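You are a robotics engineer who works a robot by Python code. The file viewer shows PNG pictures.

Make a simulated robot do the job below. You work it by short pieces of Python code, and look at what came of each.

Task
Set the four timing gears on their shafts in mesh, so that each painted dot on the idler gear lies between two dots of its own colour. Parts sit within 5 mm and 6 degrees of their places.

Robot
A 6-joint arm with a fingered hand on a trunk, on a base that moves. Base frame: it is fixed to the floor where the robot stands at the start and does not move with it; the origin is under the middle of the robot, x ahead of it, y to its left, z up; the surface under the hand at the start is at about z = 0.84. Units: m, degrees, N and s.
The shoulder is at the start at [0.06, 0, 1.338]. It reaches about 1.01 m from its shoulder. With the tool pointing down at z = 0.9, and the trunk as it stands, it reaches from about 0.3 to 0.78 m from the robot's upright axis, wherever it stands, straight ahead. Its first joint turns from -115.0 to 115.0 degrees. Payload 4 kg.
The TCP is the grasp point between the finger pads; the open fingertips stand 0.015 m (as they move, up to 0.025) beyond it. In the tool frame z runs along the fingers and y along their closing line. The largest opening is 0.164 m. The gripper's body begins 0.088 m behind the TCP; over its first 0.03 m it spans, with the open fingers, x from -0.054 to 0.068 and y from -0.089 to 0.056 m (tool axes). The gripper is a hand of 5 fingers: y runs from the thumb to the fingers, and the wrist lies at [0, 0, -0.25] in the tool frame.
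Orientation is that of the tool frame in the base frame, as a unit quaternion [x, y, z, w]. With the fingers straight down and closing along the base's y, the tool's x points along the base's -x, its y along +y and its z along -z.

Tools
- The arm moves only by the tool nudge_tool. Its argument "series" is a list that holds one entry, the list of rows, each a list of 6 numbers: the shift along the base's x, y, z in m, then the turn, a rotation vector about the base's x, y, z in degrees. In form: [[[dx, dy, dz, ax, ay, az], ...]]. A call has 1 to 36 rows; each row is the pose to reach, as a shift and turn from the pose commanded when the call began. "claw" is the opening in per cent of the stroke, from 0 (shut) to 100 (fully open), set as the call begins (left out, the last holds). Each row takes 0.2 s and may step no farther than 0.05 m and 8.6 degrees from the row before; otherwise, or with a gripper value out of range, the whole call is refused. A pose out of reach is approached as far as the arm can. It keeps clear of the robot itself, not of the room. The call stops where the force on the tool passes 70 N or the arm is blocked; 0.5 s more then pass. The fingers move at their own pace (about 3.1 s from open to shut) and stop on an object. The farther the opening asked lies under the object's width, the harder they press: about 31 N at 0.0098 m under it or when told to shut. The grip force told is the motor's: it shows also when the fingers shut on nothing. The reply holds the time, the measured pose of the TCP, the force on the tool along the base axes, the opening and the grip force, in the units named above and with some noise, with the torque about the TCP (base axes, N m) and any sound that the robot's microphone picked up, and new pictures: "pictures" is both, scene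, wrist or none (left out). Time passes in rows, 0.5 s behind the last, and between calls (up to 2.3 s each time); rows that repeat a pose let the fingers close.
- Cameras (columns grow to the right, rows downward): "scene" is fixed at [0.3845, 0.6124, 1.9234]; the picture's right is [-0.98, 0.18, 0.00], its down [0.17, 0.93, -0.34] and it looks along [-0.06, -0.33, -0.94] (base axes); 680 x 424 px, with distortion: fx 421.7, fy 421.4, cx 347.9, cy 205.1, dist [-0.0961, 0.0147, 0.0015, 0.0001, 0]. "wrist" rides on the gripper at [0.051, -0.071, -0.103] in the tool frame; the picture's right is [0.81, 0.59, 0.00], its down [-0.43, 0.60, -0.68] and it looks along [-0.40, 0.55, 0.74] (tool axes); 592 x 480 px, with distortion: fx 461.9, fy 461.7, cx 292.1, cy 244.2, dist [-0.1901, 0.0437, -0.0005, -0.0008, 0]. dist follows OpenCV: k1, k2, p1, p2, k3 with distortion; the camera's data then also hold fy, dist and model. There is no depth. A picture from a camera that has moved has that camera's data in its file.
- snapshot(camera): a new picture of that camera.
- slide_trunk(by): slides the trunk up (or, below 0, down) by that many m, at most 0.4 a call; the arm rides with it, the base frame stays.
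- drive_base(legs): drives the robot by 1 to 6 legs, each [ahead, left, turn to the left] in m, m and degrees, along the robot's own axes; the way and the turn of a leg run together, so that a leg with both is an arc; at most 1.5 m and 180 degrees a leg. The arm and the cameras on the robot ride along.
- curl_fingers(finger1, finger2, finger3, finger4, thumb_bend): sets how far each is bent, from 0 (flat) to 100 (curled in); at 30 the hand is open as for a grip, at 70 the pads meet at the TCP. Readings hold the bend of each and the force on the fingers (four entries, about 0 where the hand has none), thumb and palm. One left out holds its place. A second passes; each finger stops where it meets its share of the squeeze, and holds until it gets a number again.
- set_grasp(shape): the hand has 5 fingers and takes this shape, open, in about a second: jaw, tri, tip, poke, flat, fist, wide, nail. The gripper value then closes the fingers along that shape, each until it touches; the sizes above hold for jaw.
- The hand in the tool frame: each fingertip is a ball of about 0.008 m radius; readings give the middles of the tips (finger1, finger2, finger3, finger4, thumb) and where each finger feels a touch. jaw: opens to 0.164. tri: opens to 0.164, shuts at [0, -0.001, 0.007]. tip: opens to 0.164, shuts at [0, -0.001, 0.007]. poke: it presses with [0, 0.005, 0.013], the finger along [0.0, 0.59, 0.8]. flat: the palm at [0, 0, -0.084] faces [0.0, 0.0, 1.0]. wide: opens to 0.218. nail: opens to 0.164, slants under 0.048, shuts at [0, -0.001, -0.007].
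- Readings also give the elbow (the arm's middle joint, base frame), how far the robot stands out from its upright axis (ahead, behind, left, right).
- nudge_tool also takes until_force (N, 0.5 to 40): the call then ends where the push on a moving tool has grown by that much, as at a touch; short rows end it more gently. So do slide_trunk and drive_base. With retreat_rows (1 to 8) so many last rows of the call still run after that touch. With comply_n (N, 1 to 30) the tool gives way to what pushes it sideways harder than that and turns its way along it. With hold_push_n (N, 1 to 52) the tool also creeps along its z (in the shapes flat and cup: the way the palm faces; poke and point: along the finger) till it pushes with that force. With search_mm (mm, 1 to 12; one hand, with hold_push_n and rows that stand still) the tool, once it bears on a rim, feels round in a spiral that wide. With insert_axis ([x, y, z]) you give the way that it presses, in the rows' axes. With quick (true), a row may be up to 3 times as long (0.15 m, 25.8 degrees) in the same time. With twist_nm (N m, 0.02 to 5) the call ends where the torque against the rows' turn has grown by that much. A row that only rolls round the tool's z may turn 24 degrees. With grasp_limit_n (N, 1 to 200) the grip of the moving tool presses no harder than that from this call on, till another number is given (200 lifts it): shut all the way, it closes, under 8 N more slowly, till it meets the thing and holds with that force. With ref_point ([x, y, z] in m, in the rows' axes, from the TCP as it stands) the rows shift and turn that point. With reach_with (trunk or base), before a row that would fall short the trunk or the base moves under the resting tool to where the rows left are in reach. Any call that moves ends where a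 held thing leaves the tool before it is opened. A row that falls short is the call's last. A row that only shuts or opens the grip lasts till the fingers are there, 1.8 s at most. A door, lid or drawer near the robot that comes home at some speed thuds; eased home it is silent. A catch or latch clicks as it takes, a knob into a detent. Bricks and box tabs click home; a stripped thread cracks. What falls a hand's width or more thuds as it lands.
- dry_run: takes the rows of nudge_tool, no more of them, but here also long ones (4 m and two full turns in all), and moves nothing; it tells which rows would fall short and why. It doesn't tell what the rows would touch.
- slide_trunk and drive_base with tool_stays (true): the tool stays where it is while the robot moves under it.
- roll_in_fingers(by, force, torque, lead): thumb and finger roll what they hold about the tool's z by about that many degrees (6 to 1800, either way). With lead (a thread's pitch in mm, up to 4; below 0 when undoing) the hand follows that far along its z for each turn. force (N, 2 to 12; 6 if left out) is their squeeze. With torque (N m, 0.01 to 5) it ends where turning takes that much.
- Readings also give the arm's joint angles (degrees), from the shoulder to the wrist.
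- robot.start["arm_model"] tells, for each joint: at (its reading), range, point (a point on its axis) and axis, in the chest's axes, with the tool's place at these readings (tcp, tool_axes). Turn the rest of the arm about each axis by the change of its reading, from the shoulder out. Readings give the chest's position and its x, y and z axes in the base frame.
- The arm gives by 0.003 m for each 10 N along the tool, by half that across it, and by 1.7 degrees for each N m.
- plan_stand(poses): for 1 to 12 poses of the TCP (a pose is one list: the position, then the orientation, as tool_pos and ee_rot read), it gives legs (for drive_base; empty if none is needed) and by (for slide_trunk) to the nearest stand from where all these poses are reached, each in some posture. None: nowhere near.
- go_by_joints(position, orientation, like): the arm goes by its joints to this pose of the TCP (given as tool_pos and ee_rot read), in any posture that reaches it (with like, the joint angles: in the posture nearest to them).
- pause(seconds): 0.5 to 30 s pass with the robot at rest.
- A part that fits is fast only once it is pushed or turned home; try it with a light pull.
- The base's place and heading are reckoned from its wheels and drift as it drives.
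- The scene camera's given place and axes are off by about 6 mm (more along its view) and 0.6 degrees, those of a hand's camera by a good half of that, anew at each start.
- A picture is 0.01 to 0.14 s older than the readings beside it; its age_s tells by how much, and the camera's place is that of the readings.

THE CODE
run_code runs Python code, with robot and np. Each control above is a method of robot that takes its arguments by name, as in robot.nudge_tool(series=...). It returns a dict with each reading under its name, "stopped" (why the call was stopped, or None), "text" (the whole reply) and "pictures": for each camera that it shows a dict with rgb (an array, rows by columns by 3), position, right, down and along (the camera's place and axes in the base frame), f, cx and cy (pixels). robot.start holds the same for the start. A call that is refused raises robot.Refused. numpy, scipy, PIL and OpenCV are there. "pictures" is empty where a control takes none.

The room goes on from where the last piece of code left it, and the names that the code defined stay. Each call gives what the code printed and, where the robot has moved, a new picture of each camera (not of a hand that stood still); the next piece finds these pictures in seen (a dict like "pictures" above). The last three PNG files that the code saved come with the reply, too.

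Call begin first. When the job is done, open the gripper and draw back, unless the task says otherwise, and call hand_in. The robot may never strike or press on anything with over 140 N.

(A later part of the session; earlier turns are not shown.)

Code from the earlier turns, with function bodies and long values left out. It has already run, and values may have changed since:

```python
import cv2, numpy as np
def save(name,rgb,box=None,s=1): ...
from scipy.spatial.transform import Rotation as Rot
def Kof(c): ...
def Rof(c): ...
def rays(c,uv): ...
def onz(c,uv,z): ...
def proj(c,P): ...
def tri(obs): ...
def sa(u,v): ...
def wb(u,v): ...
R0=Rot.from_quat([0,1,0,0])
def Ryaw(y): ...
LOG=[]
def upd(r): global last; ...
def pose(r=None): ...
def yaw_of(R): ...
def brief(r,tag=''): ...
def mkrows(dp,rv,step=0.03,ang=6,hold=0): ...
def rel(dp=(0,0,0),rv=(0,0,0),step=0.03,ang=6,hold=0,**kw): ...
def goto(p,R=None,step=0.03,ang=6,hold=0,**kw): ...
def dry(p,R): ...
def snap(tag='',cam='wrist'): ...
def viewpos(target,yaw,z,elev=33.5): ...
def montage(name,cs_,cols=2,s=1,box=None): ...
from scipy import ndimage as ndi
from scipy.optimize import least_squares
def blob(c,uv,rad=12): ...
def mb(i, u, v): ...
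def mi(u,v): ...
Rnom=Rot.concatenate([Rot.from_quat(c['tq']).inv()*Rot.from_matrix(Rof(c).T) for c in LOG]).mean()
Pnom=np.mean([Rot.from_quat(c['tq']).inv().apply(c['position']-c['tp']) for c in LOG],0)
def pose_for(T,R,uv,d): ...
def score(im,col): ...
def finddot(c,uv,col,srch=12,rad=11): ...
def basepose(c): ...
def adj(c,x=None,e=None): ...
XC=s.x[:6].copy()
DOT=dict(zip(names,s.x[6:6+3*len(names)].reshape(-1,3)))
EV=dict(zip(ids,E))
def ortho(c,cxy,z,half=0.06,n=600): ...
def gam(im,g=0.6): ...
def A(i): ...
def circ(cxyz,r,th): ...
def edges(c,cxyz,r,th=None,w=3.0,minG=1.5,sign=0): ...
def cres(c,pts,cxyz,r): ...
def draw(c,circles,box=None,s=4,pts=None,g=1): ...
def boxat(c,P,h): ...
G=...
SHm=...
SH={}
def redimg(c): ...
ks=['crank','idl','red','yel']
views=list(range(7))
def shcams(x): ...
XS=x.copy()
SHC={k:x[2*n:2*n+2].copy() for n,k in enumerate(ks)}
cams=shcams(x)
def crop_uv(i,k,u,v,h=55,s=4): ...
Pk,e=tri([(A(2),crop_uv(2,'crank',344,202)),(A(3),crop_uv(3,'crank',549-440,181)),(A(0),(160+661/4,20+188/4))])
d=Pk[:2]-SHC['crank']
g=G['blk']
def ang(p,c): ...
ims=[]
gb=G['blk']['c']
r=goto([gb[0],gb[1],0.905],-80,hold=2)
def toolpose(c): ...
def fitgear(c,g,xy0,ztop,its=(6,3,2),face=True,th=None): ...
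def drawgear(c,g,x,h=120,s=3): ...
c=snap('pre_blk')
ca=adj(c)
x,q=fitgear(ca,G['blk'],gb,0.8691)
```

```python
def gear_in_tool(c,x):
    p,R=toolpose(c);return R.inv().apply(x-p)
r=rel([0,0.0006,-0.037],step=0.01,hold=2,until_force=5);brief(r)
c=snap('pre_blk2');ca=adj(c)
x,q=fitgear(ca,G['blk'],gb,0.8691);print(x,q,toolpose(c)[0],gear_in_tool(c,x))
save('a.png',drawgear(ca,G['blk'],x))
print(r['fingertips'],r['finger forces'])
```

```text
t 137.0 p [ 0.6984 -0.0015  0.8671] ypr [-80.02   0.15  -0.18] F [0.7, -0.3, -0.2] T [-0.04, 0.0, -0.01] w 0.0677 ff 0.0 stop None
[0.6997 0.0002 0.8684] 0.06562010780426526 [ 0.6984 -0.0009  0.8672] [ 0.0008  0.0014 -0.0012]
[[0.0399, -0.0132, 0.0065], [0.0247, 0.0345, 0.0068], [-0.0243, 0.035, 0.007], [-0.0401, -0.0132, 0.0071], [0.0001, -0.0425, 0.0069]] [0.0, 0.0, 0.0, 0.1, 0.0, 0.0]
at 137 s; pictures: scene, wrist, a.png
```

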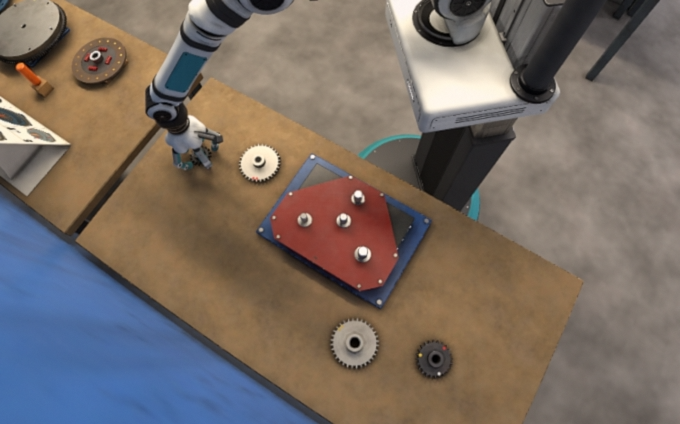

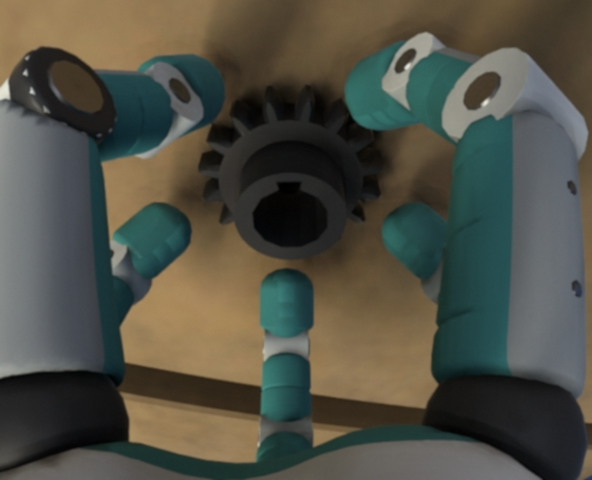

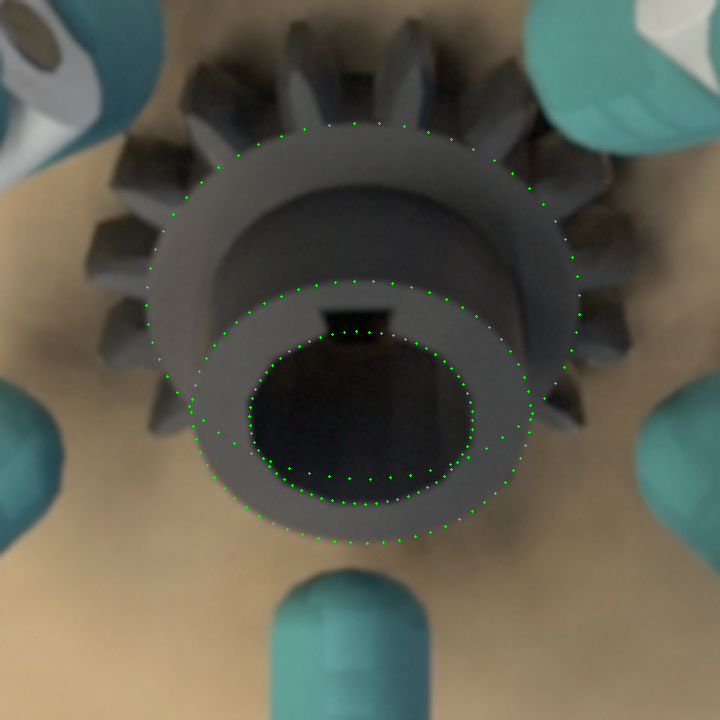

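```python
r=rel([0.0013,0.0011,0.0003],hold=2);brief(r)
F0=np.array(robot.pause(seconds=2)['wrist_force']);print('F0',F0)
r=rel(hold=10,claw=0,grasp_limit_n=30);brief(r);print(r['fingertips'],r['finger forces'])
c=snap('grip_blk');ca=adj(c)
x,q=fitgear(ca,G['blk'],gb,0.8691);print(x,q,gear_in_tool(c,x))
im1=drawgear(ca,G['blk'],x)
r=rel([0,0,0.03],step=0.006,hold=4);brief(r);print(r['text'])
c=snap('lift_blk');ca=adj(c)
x,q=fitgear(ca,G['blk'],gb,0.8691+0.03);print(x,q,gear_in_tool(c,x))
montage('a.png',[im1,drawgear(ca,G['blk'],x)],2)
```

```text
t 137.7 p [ 0.6998 -0.0008  0.8673] ypr [-80.02   0.15  -0.18] F [0.8, -0.2, -0.5] T [0.01, 0.0, 0.0] w 0.0677 ff 0.1 stop None
F0 [ 0.6 -1.7 -0.5]
 t 143.4 p [ 0.6997 -0.0009  0.8668] ypr [-80.02   0.15  -0.18] F [0.2, -0.1, 0.6] T [0.02, 0.01, 0.0] w 0.0363 ff 20.9 stop None
[[0.0226, -0.0078, 0.004], [0.0146, 0.0199, 0.0049], [-0.0137, 0.0169, 0.0037], [-0.0181, -0.0067, 0.0052], [-0.0004, -0.0207, 0.0037]] [14.2, 14.2, 11.2, 14.9, 12.2, 0.0]
[0.6996 0.0032 0.8695] 0.07714070648724182 [ 0.0033  0.0009 -0.0022]
 t 145.4 p [ 0.7005 -0.0007  0.8959] ypr [-80.02   0.15  -0.18] F [0.3, 0.3, -2.4] T [0.01, 0.01, -0.01] w 0.037 ff 30.0 stop None
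clock: 145.4
tool_pos: [0.7005, -0.0007, 0.8959]
ee_rot: [0.643, 0.766, -0.002, 0.0]
wrist_force: [0.3, 0.3, -2.4]
mean force: [-0.05, 0.0, -2.57]
torque: [0.01, 0.01, -0.01]
width: 0.037
finger_force: 30.0
shape: jaw
bend: [63.0, 63.0, 66.0, 66.0, 62.0]
finger forces: [24.8, 25.2, 21.3, 25.0, 24.5, 0.0]
fingertips: [[0.0226, -0.0078, 0.004], [0.0146, 0.0199, 0.0049], [-0.0122, 0.0157, 0.0029], [-0.017, -0.0048, 0.0041], [-0.0006, -0.0198, 0.0041]]
touch: [[0.0189, -0.006, 0.0049], [0.0117, 0.0165, 0.0057], [-0.0091, 0.014, 0.0026], [-0.0126, -0.004, 0.005], [0.0012, -0.016, 0.0032]]
joint angles: [0.0, 69.5, 0.0, 69.6, -0.4, 41.0, -9.7]
elbow: [0.4053, 0.0027, 1.4252]
joints allow a turn about the tool's z of: [180.0, -160.0]
trunk travel left (down, up): [-0.866, 0.124]
robot x, y, heading: [0.0016, 0.0029, -0.1]
stands out: [0.764, 0.308, 0.308, 0.308]
chest position: [0.0018, 0.0014, 1.3383]
chest axes: [[1.0, 0.0, -0.0013], [0.0, 1.0, -0.0004], [0.0013, 0.0004, 1.0]]
[0.7003 0.0007 0.8992] 0.3519178659529346 [ 0.0008  0.0002 -0.0029]
at 145 s; pictures: scene, wrist, a.png
```

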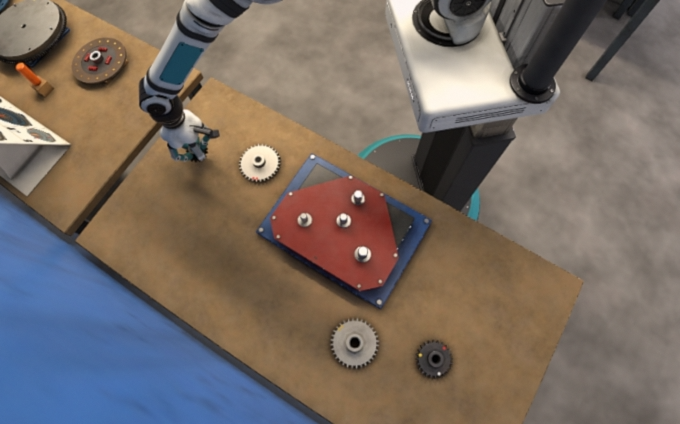

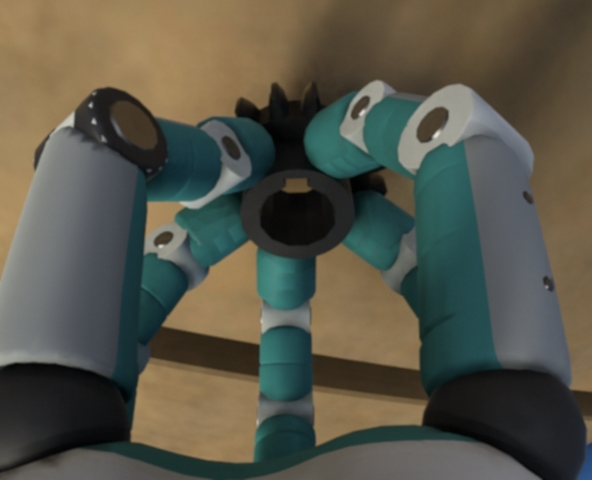

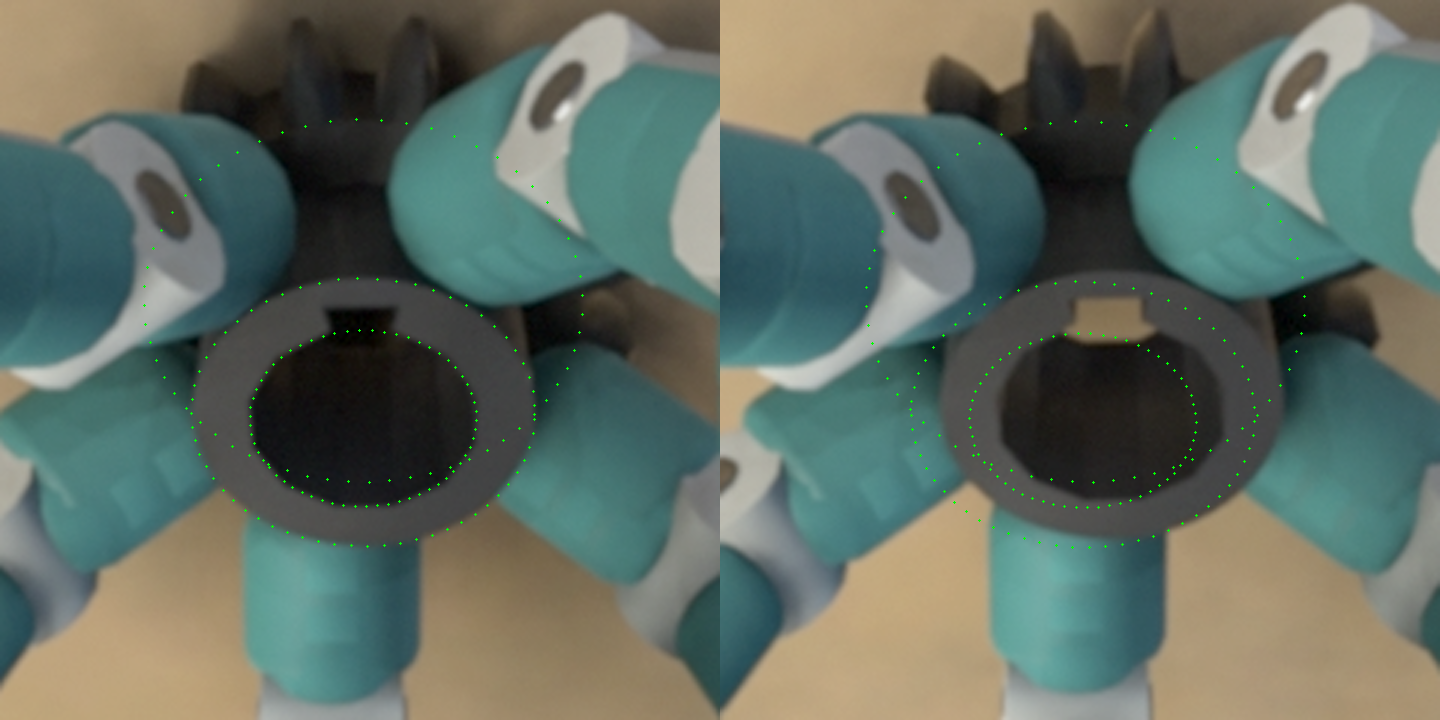

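```python
r=upd(robot.pause(seconds=2));brief(r);print(r['fingertips'],r['finger forces'])
c=snap('lift_blk2')
def toolcam(c):
    d={k:v for k,v in c.items() if k not in('sm','bp')}
    p=Pnom+Rnom.apply(XC[:3]);R=Rnom*Rot.from_rotvec(XC[3:6])
    d['position']=R0.apply(p);d['right'],d['down'],d['along']=(R0*R).as_matrix().T
    return d   # frame: TCP at the origin, axes of the base at yaw 0
def avgsnap(tag,n=3):
    c=snap(tag);ims=[c['rgb'].astype(float)]
    for i in range(n-1): ims.append(robot.snapshot(camera='wrist')['pictures']['wrist']['rgb'].astype(float))
    c['rgb']=np.clip(np.mean(ims,0)+.5,0,255).astype(np.uint8);return c
c=avgsnap('lift_blk3',4)
cpre=[l for l in LOG if l['tag']=='pre_blk2'][0]
montage('a.png',[gam(cpre['rgb'],0.55),gam(c['rgb'],0.55)],2,s=5,box=(215,70,395,270))
```

```text
t 147.4 p [ 0.7005 -0.0007  0.8959] ypr [-80.02   0.15  -0.18] F [-0.1, 0.2, -1.5] T [0.0, -0.03, 0.0] w 0.0368 ff 29.8 stop None
[[0.0224, -0.0072, 0.0037], [0.0146, 0.0199, 0.0049], [-0.0122, 0.0157, 0.0029], [-0.0171, -0.0064, 0.0035], [-0.0006, -0.0198, 0.0041]] [25.2, 25.5, 21.4, 25.0, 24.2, 0.0]
at 147 s; pictures: scene, wrist, a.png
```

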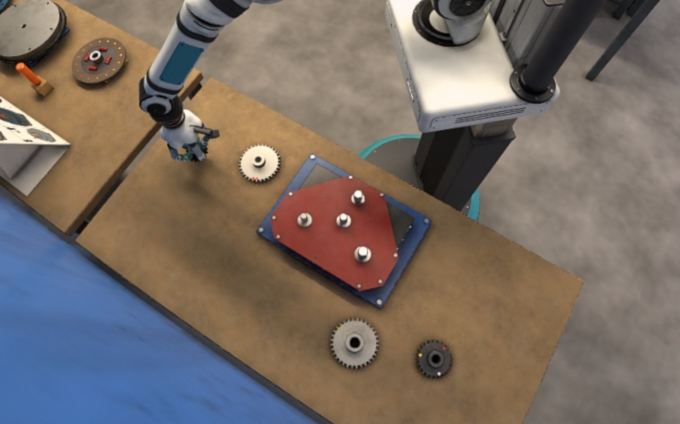

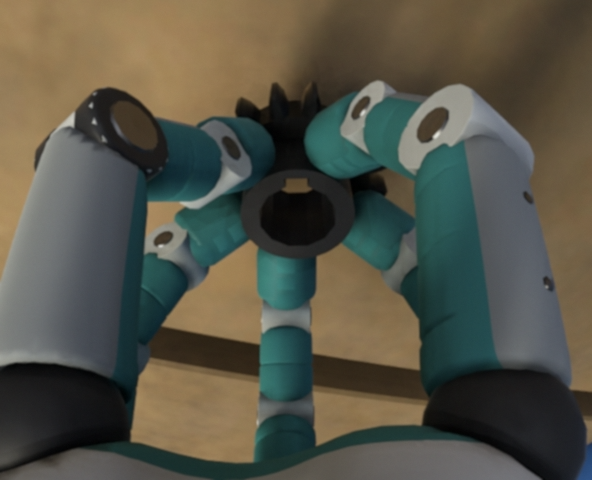

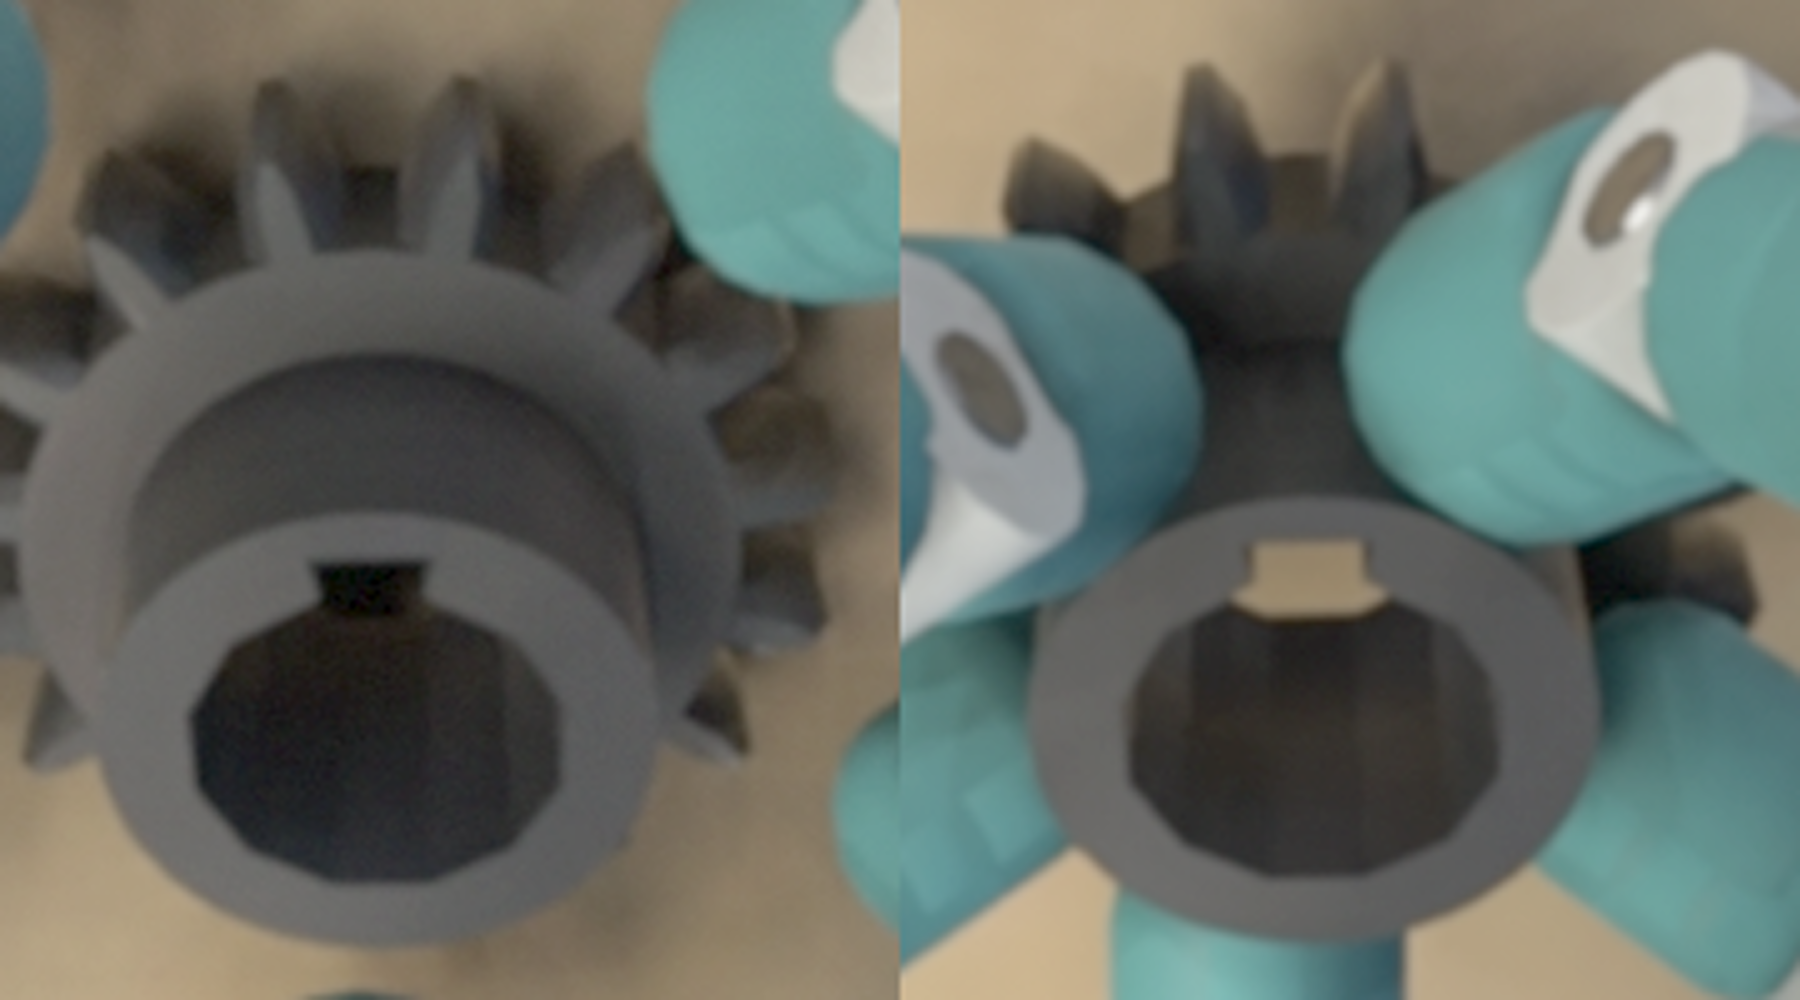

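```python
def cu(u,v): return np.array([215+(u+.5)/5-.5,70+(v+.5)/5-.5])
tp=toolcam(cpre);th_=toolcam(c)
xp,q=fitgear(tp,G['blk'],[-0.0008,0.0014],0.0012);print(xp,q)
pre=[((113,152),-0.030),((272,82),-0.030),((463,80),-0.030),((370,168),-0.030),((308,562),0),((432,561),0)]
post=[(131,140),(300,64),(485,61),(398,156),(339,542),(470,541)]
Q=np.array([onz(tp,cu(*uv),xp[2]+dz)[0]-xp for uv,dz in pre]);print(Q*1000,np.hypot(Q[:,0],Q[:,1])*1000,np.degrees(np.arctan2(Q[:,1],Q[:,0])))
def ingear(c,y):
    # camera expressed in the gear frame (origin hub top), y = position + rotvec
    d=dict(c);R=Rot.from_rotvec(y[3:6]).inv()
    d['position']=R.apply(c['position']-y[:3]);d['right'],d['down'],d['along']=R.apply(np.array([c['right'],c['down'],c['along']]))
    return d
g=G['blk'];O=np.zeros(3)
th_['sm']=ndi.gaussian_filter(th_['rgb'].astype(float),(0.6,0.6,0))
y=np.r_[-0.0033,0.0009,0.0022,0,0,0]
for w in (5,3,2):
    cg=ingear(th_,y);a=edges(cg,O,g['hub'],w=w);b=edges(cg,O,g['bore'],w=w)
    def res(y):
        cg=ingear(th_,y)
        return np.r_[cres(cg,a,O,g['hub'])/0.00015,cres(cg,b,O,g['bore'])/0.0003,((proj(cg,Q)-np.array([cu(*p) for p in post]))/0.3).ravel()]
    s=least_squares(res,y,loss='cauchy',x_scale=1e-3);y=s.x
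print(y[:3]*1000,np.degrees(y[3:]),s.fun[-12:])
Yb=y.copy()
cg=ingear(th_,y)
save('a.png',draw(cg,[(O,g['hub']),(O,g['bore']),(O-[0,0,.03],g['bore']),(O-[0,0,.018],g['root']),(O-[0,0,.03],g['root'])],(215,70,395,270),5,pts=proj(cg,Q),g=0.55))
```

```text
[-0.0008  0.0015  0.0011] 0.06802945359733227
[[ -0.7984 -29.9351 -30.    ]
 [-11.8836 -27.682  -30.    ]
 [-21.6174 -20.785  -30.    ]
 [-13.3388 -19.3154 -30.    ]
 [ -4.9002 -13.301   -0.    ]
 [-10.5957  -9.2621   0.    ]] [29.9457 30.125  29.9888 23.4736 14.1749 14.0732] [ -91.5277 -113.2334 -136.1246 -124.6281 -110.2241 -138.8421]
[-3.5174  1.2985  2.2561] [-0.1124 -0.5571  0.1723] [ 4.2103 -1.9586 -0.7981  0.6212  4.7378  0.6515 -0.2227 -2.6949  3.2933  3.9775 -0.136   3.3929]
at 147 s; pictures: a.png
```

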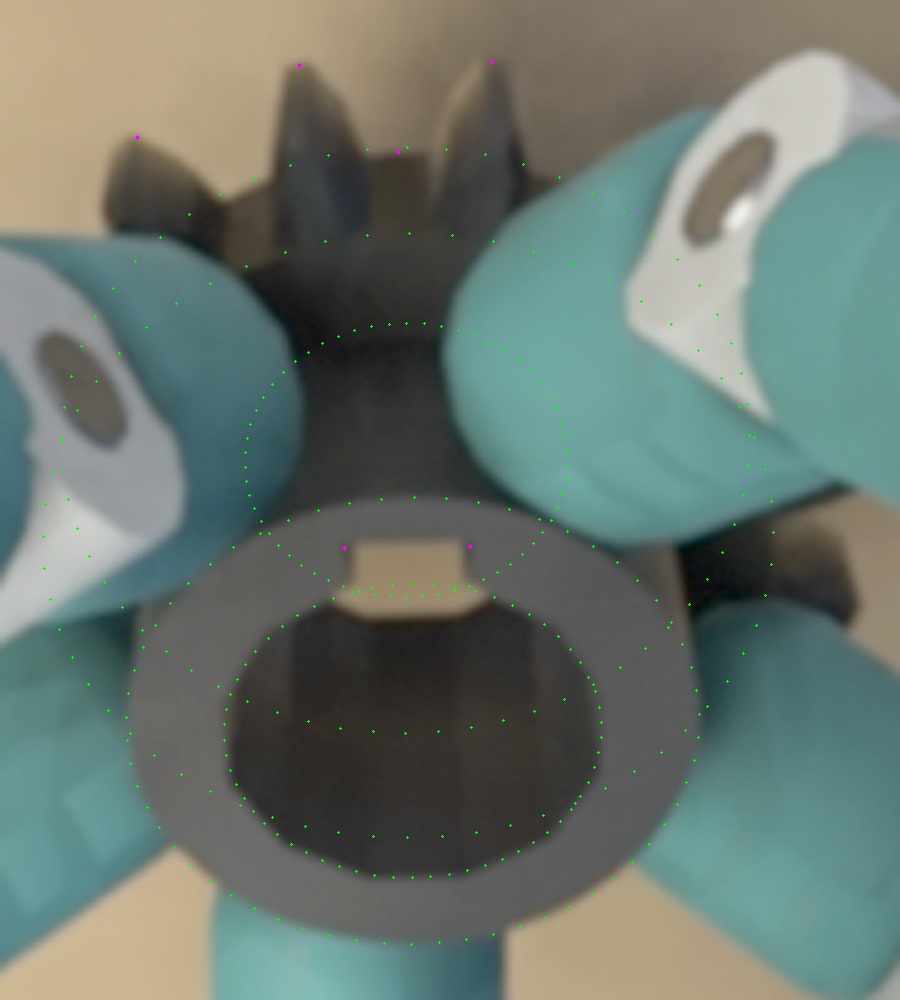

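```python
def Rz(a): return Rot.from_euler('z',a,degrees=True)
def tcp_for(Y,xy,zbot,yaw):
    bot=Y[:3]+Rot.from_rotvec(Y[3:]).apply([0,0,-0.030])
    return np.r_[xy,zbot]-Rz(yaw).apply(bot)
r=goto([0.69,0.01,1.01],-80);brief(r)
pt=tcp_for(Yb,SHC['crank'],0.9265+0.045,-7.8);print(pt)
r=goto(pt+[0,0,0.005],-7.8,hold=2);brief(r)
r=goto(pt,-7.8,step=0.01,hold=3);brief(r)
c=avgsnap('over_crank',2);ca=adj(c);print(toolpose(c)[0])
def shaftcircles():
    o=[]
    for n,k in enumerate(ks): o+=[(np.r_[SHC[k],XS[8]],XS[10+n]),(np.r_[SHC[k],XS[9]],XS[14+n])]
    return o
save('a.png',draw(ca,shaftcircles(),(0,0,592,400),3,g=0.8))
```

```text
t 148.8 p [0.6878 0.0114 1.0109] ypr [-80.02  -0.06   0.25] F [-0.1, -0.2, -2.2] T [-0.03, -0.01, 0.0] w 0.0368 ff 30.3 stop None
[0.2934 0.2296 0.9992]
 t 153.2 p [0.2955 0.2293 1.0019] ypr [-8.02  0.01 -0.11] F [0.3, 0.1, -2.7] T [0.02, 0.03, -0.01] w 0.0367 ff 30.1 stop None
 t 154.5 p [0.2939 0.2295 1.0002] ypr [-7.45 -0.02  0.34] F [0.3, -0.2, -2.1] T [0.03, -0.03, -0.01] w 0.0372 ff 29.8 stop None
[0.2926 0.2297 0.9999]
at 154 s; pictures: scene, wrist, a.png
```

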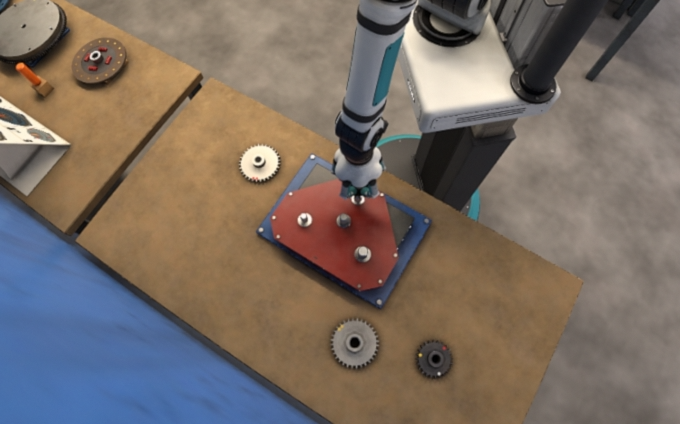

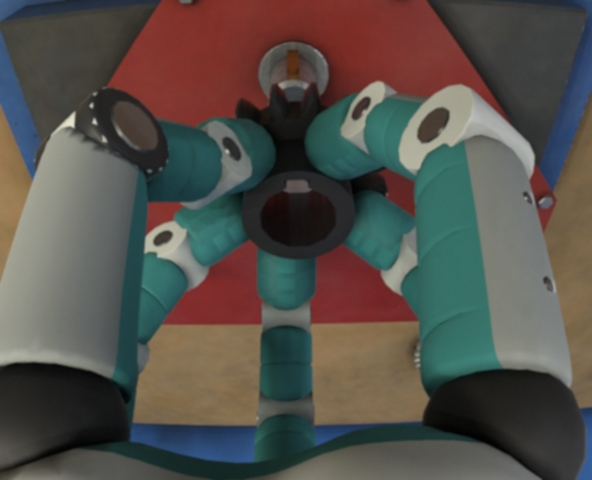

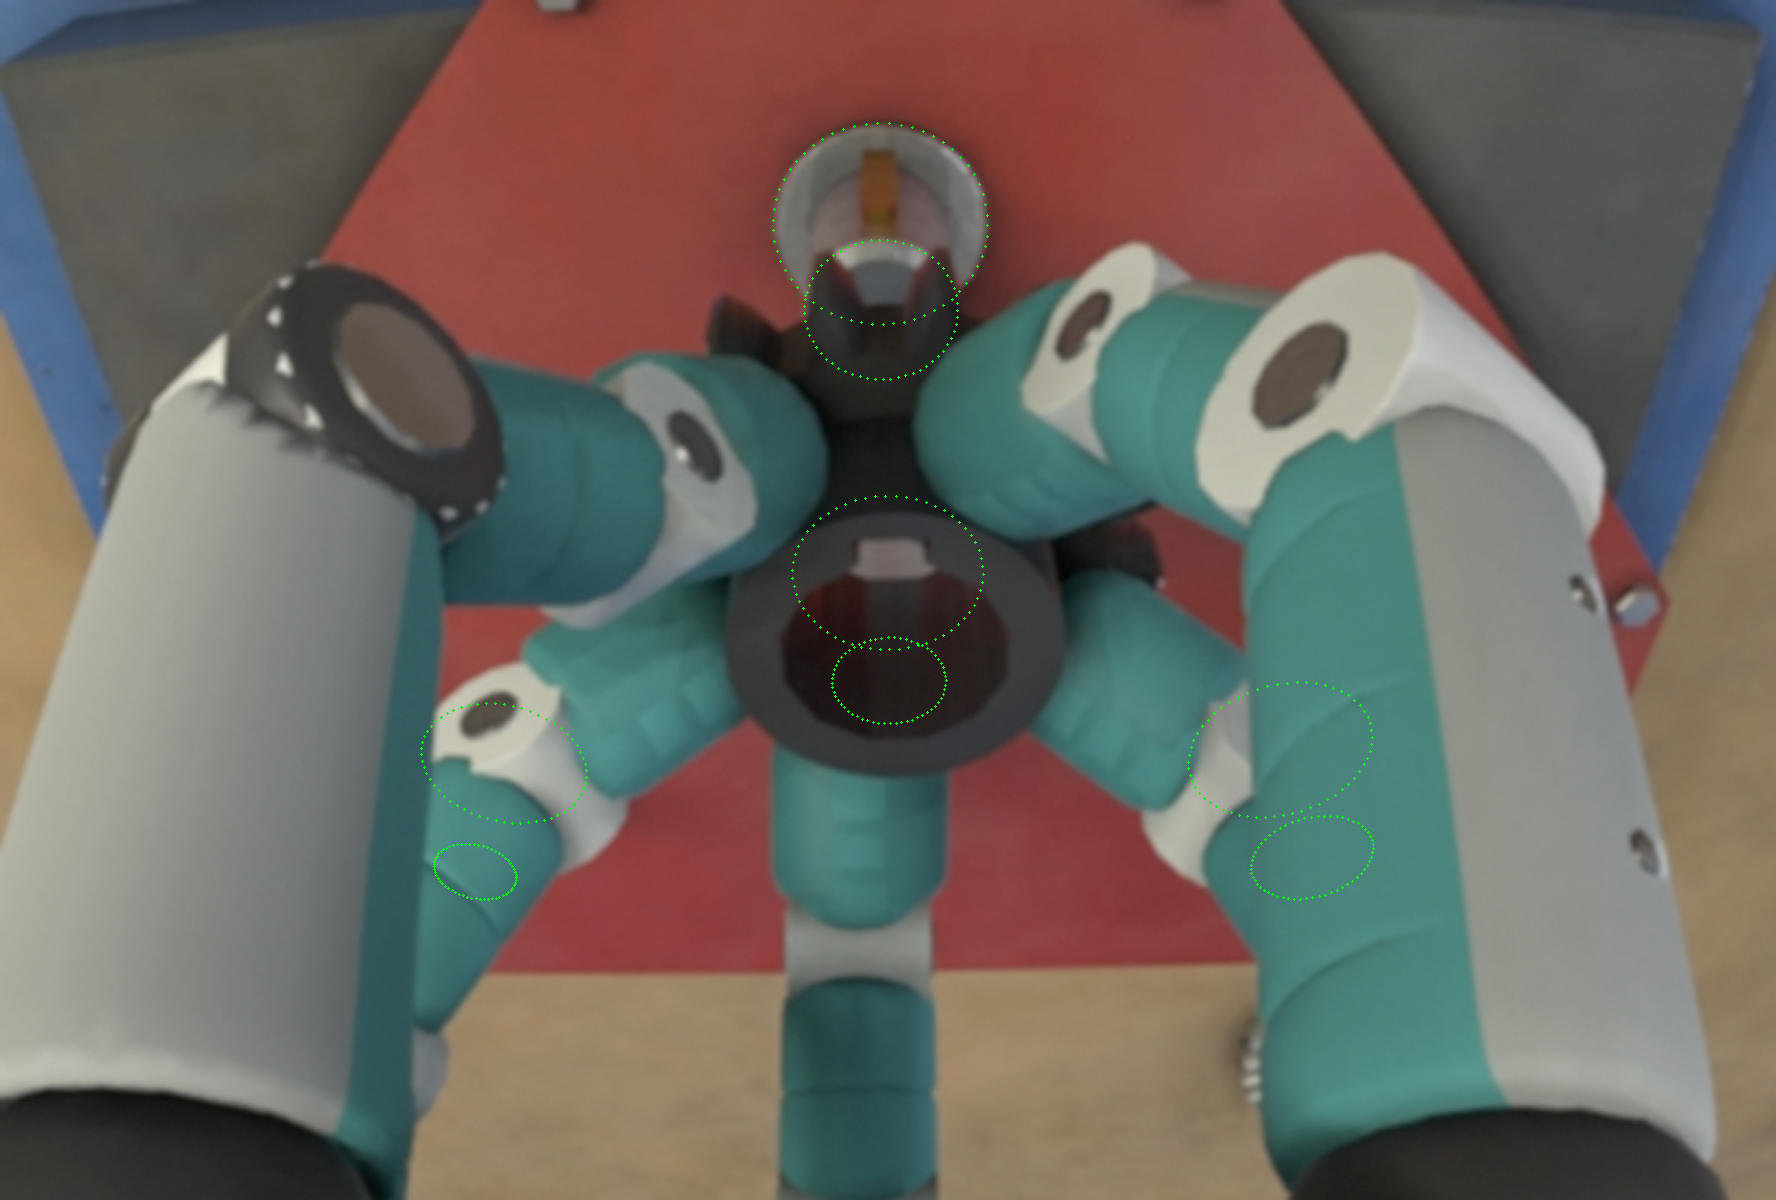

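```python
def fit_held(c,g,y0,sig_tilt=1.0,its=(4,3,2),extra=None,rootth=None):
    t=toolcam(c);t['sm']=ndi.gaussian_filter(t['rgb'].astype(float),(0.6,0.6,0))
    y=np.array(y0,float)
    for w in its:
        cg=ingear(t,y);a=edges(cg,O,g['hub'],w=w);b=edges(cg,O,g['bore'],w=w)
        d=edges(cg,O-[0,0,.018],g['root'],w=w,th=rootth) if rootth is not None else np.zeros((0,3))
        def res(y):
            cg=ingear(t,y)
            o=np.r_[cres(cg,a,O,g['hub'])/0.00015,cres(cg,b,O,g['bore'])/0.0003,cres(cg,d,O-[0,0,.018],g['root'])/0.00015]
            o=np.sign(o)*np.sqrt(np.log1p(o*o))
            o=np.r_[o,(y[3:]-y0[3:])/np.radians(sig_tilt)]
            if extra is not None: o=np.r_[o,((proj(cg,extra[0])-extra[1])/0.15).ravel()]
            return o
        s=least_squares(res,y,x_scale=1e-3);y=s.x
    return y,ingear(t,y)
def collar_fit(ca,k,w=(4,2)):
    n=ks.index(k);cr=redimg(ca);x=np.r_[SHC[k],XS[9]];az=np.arctan2(*(ca['position'][:2]-x[:2])[::-1])
    for ww in w:
        a=edges(cr,x,XS[14+n],w=ww,sign=1,minG=4,th=az+np.radians(np.arange(-110,111,5.)))
        s=least_squares(lambda y:cres(cr,a,np.r_[y,XS[9]],XS[14+n])/0.0002,x[:2],loss='cauchy',x_scale=1e-3);x[:2]=s.x
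    return x[:2],len(a),np.median(np.abs(s.fun))
def held_world(c,Y,dz=-0.030):
    p,R=toolpose(c);Rw=R*R0.inv()
    return p+Rw.apply(Y[:3]+Rot.from_rotvec(Y[3:]).apply([0,0,dz])),np.degrees((Rw*Rot.from_rotvec(Y[3:])).as_euler('zyx'))
y,cg=fit_held(c,G['blk'],Yb,0.3);print(y[:3]*1000,np.degrees(y[3:]))
print(held_world(c,y),collar_fit(ca,'crank'),SHC['crank'])
save('a.png',draw(cg,[(O,g['hub']),(O,g['bore']),(O-[0,0,.018],g['root']),(O-[0,0,.03],g['root'])],(215,30,395,270),5,pts=proj(cg,Q),g=0.55))
```

```text
[-3.4218  1.8261  2.152 ] [-0.3378 -0.3211  0.171 ]
(array([0.2896, 0.2319, 0.9721]), array([-7.2946, -0.3039, -0.0478])) (array([0.2902, 0.2312]), 45, np.float64(0.2853553086323672)) [0.2904 0.2313]
at 154 s; pictures: a.png
```

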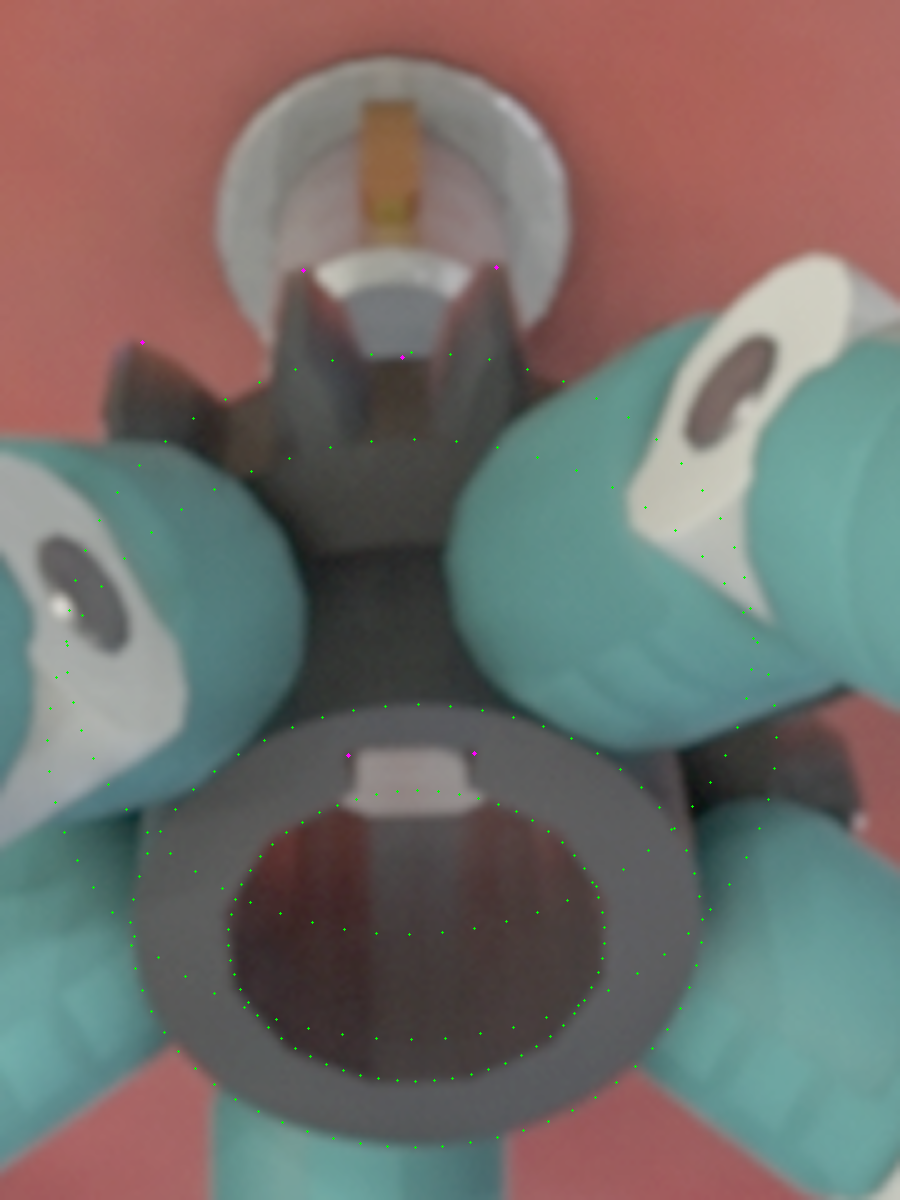

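```python
Yb=y.copy()
r=rel([0.0005,-0.0006,-0.040],[0,0,-0.4],step=0.01,hold=2);brief(r)
c=snap('near_crank');ca=adj(c)
y,cg=fit_held(c,G['blk'],Yb,0.3);print(y[:3]*1000,np.degrees(y[3:]));print(held_world(c,y))
im1=draw(ca,shaftcircles()[:2],(200,50,400,270),4,g=0.7)
r=rel([0,0,-0.010],step=0.002,hold=3,until_force=6);brief(r);print(r.get('mean force'))
c=snap('in_crank');ca=adj(c)
y,cg=fit_held(c,G['blk'],Yb,0.3);print(y[:3]*1000,np.degrees(y[3:]));print(held_world(c,y))
montage('a.png',[im1,draw(ca,shaftcircles()[:2],(200,50,400,270),4,g=0.7)],2)
```

```text
t 156.4 p [0.2936 0.2272 0.9608] ypr [-7.91  0.1   0.24] F [-0.5, 0.7, -2.8] T [0.0, -0.01, 0.0] w 0.0372 ff 30.2 stop None
[-3.3333  1.8331  2.2584] [-0.4602 -0.0473  0.1698]
(array([0.2902, 0.2302, 0.9327]), array([-7.7102,  0.0575, -0.216 ]))
 t 158.5 p [0.2946 0.2292 0.9523] ypr [-7.91  0.1   0.24] F [-0.3, 0.5, 0.2] T [0.02, 0.07, -0.01] w 0.0371 ff 30.1 stop None
[-0.91, 0.27, -0.91]
[-3.1761  1.8524  2.2848] [-0.4399  0.1594  0.1693]
(array([0.2919, 0.231 , 0.9248]), array([-7.7514,  0.3405, -0.1551]))
at 158 s; pictures: scene, wrist, a.png
```

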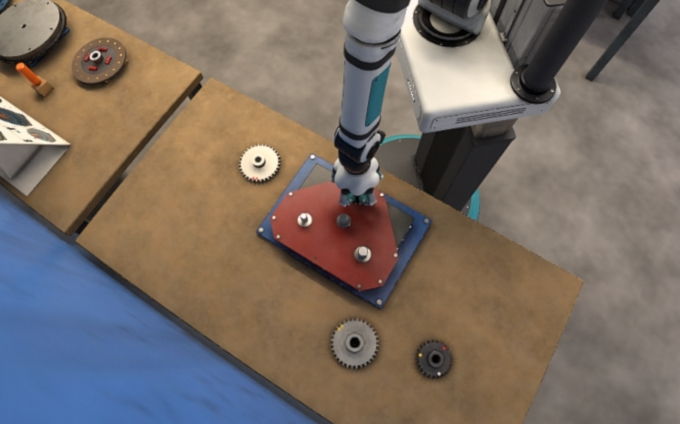

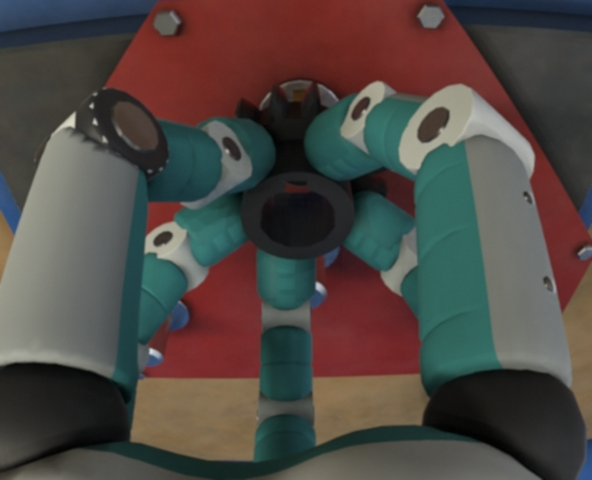

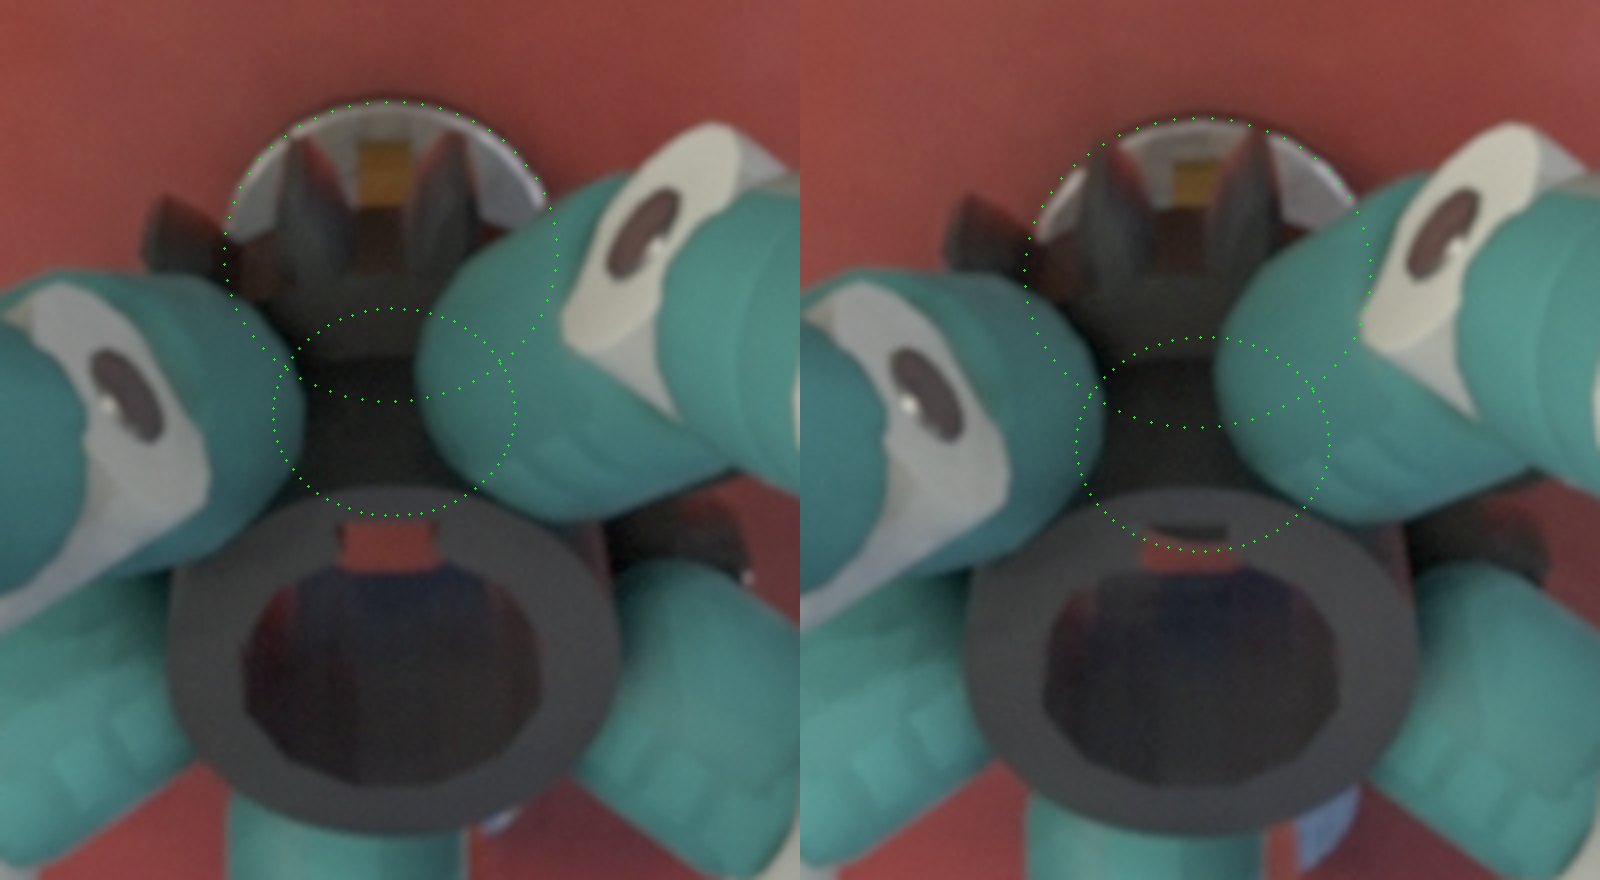

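```python
r=rel([-0.0012,0.0002,0],hold=3);brief(r);print(r.get('mean force'))
for i in range(3):
    r=rel([0,0,-0.006],step=0.0015,hold=4,until_force=6);brief(r);print(r.get('mean force'))
    if r['stopped']: break
c=snap('in_crank2');ca=adj(c)
y,cg=fit_held(c,G['blk'],Yb,0.3);print(y[:3]*1000,np.degrees(y[3:]));print(held_world(c,y))
save('a.png',draw(ca,shaftcircles()[:2],(200,50,400,270),4,g=0.7))
```

```text
t 159.8 p [0.2925 0.229  0.9515] ypr [-7.91  0.1   0.24] F [1.0, 0.3, -2.4] T [-0.01, 0.01, -0.02] w 0.037 ff 30.0 stop None
[-0.07, 0.21, -2.45]
 t 161.9 p [0.2932 0.2287 0.9449] ypr [-8.02  0.1   0.24] F [-0.9, 2.4, -1.5] T [0.05, 0.04, -0.02] w 0.0365 ff 30.2 stop None
[-1.22, 2.43, -2.07]
 t 164.0 p [0.2936 0.2283 0.9403] ypr [-7.91  0.1   0.24] F [-0.9, 0.7, -2.8] T [0.0, 0.03, -0.03] w 0.0366 ff 30.0 stop None
[-0.78, 0.64, -2.1]
 t 166.1 p [0.2942 0.2287 0.9339] ypr [-7.91 -0.02  0.23] F [-0.3, 0.8, -2.6] T [-0.01, 0.04, 0.04] w 0.0364 ff 30.3 stop None
[-0.82, 0.71, -2.11]
[-3.2139  1.5186  2.288 ] [-0.1048  0.1621  0.1702]
(array([0.2911, 0.2306, 0.9064]), array([-7.7268,  0.1858,  0.1375]))
at 166 s; pictures: scene, wrist, a.png
```

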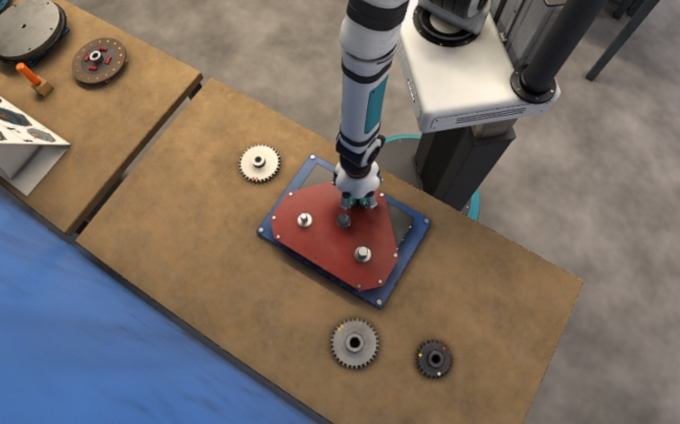

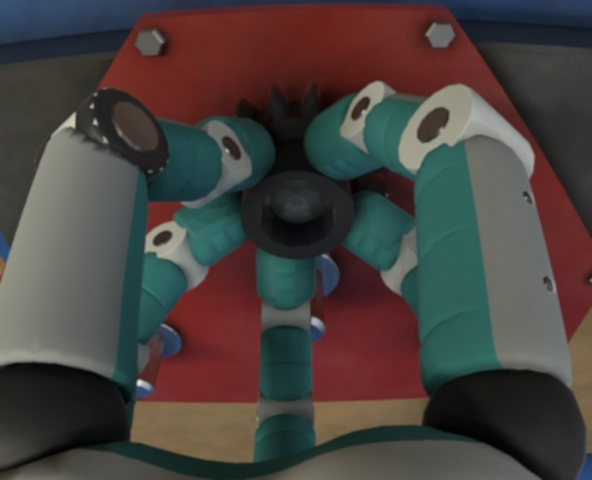

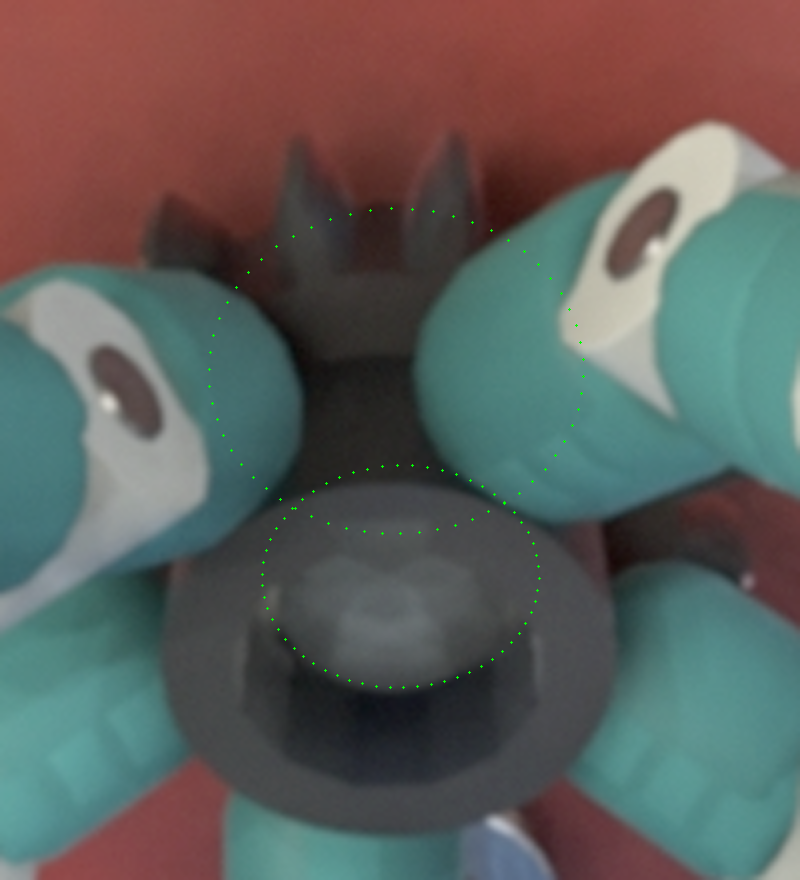

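```python
r=rel([-0.0004,0.0004,-0.007],step=0.0015,hold=3,until_force=6);brief(r);print(r.get('mean force'))
if not r['stopped']:
    r=rel([0,0,-0.008],step=0.0006,hold=3,until_force=5);brief(r);print(r['text'])
r=upd(robot.pause(seconds=1));brief(r)
c=snap('seat_crank');ca=adj(c)
y,cg=fit_held(c,G['blk'],Yb,0.3);print(y[:3]*1000,np.degrees(y[3:]));print(held_world(c,y))
save('a.png',draw(ca,shaftcircles()[:2],(200,50,400,270),4,g=0.7))
```

```text
t 168.2 p [0.2927 0.2292 0.9269] ypr [-7.91 -0.02  0.23] F [2.6, -2.0, -0.7] T [-0.07, -0.07, 0.02] w 0.0368 ff 30.3 stop None
[2.23, -1.71, -1.33]
 t 171.2 p [0.2928 0.2299 0.9211] ypr [-7.91 -0.02  0.23] F [-0.2, -0.6, -1.1] T [-0.03, -0.04, -0.02] w 0.0367 ff 29.8 stop stopped in row 13: the force on the tool changed by as much as was asked; the commanded pose now lies on the row's line, as far along as the tool got
clock: 171.2
tool_pos: [0.2928, 0.2299, 0.9211]
ee_rot: [0.069, 0.998, 0.002, 0.0]
wrist_force: [-0.2, -0.6, -1.1]
torque: [-0.03, -0.04, -0.02]
width: 0.0367
finger_force: 29.8
shape: jaw
bend: [64.0, 63.0, 65.0, 66.0, 62.0]
finger forces: [28.1, 28.7, 20.8, 25.2, 20.5, 0.0]
fingertips: [[0.0224, -0.0072, 0.0037], [0.014, 0.0193, 0.0044], [-0.0125, 0.0168, 0.0033], [-0.0173, -0.0062, 0.0044], [-0.0006, -0.0198, 0.0041]]
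touch: [[0.0188, -0.0063, 0.004], [0.0121, 0.016, 0.0038], [-0.0086, 0.0132, 0.0026], [-0.0123, -0.0037, 0.0042], [0.0004, -0.015, 0.0039]]
joint angles: [-44.2, 42.2, 0.0, 134.9, 3.8, 2.7, -41.6]
elbow: [0.2508, 0.1834, 1.5735]
joints allow a turn about the tool's z of: [220.0, -150.0]
trunk travel left (down, up): [-0.866, 0.124]
robot x, y, heading: [0.0016, 0.0029, -0.1]
stands out: [0.355, 0.308, 0.308, 0.308]
chest position: [0.0017, 0.0017, 1.3394]
chest axes: [[1.0, 0.0001, -0.0004], [-0.0001, 1.0, -0.001], [0.0004, 0.001, 1.0]]
stopped in row 13: the force on the tool changed by as much as was asked; the commanded pose now lies on the row's line, as far along as the tool got
 t 172.2 p [0.2927 0.23   0.9212] ypr [-7.91 -0.02  0.23] F [3.3, 0.3, -1.5] T [-0.02, -0.04, -0.01] w 0.0367 ff 29.1 stop None
[-3.0368  1.6225  2.1429] [-0.2724  0.0698  0.17  ]
(array([0.2901, 0.2315, 0.8944]), array([-7.7346,  0.1094, -0.0222]))
at 172 s; pictures: scene, wrist, a.png
```

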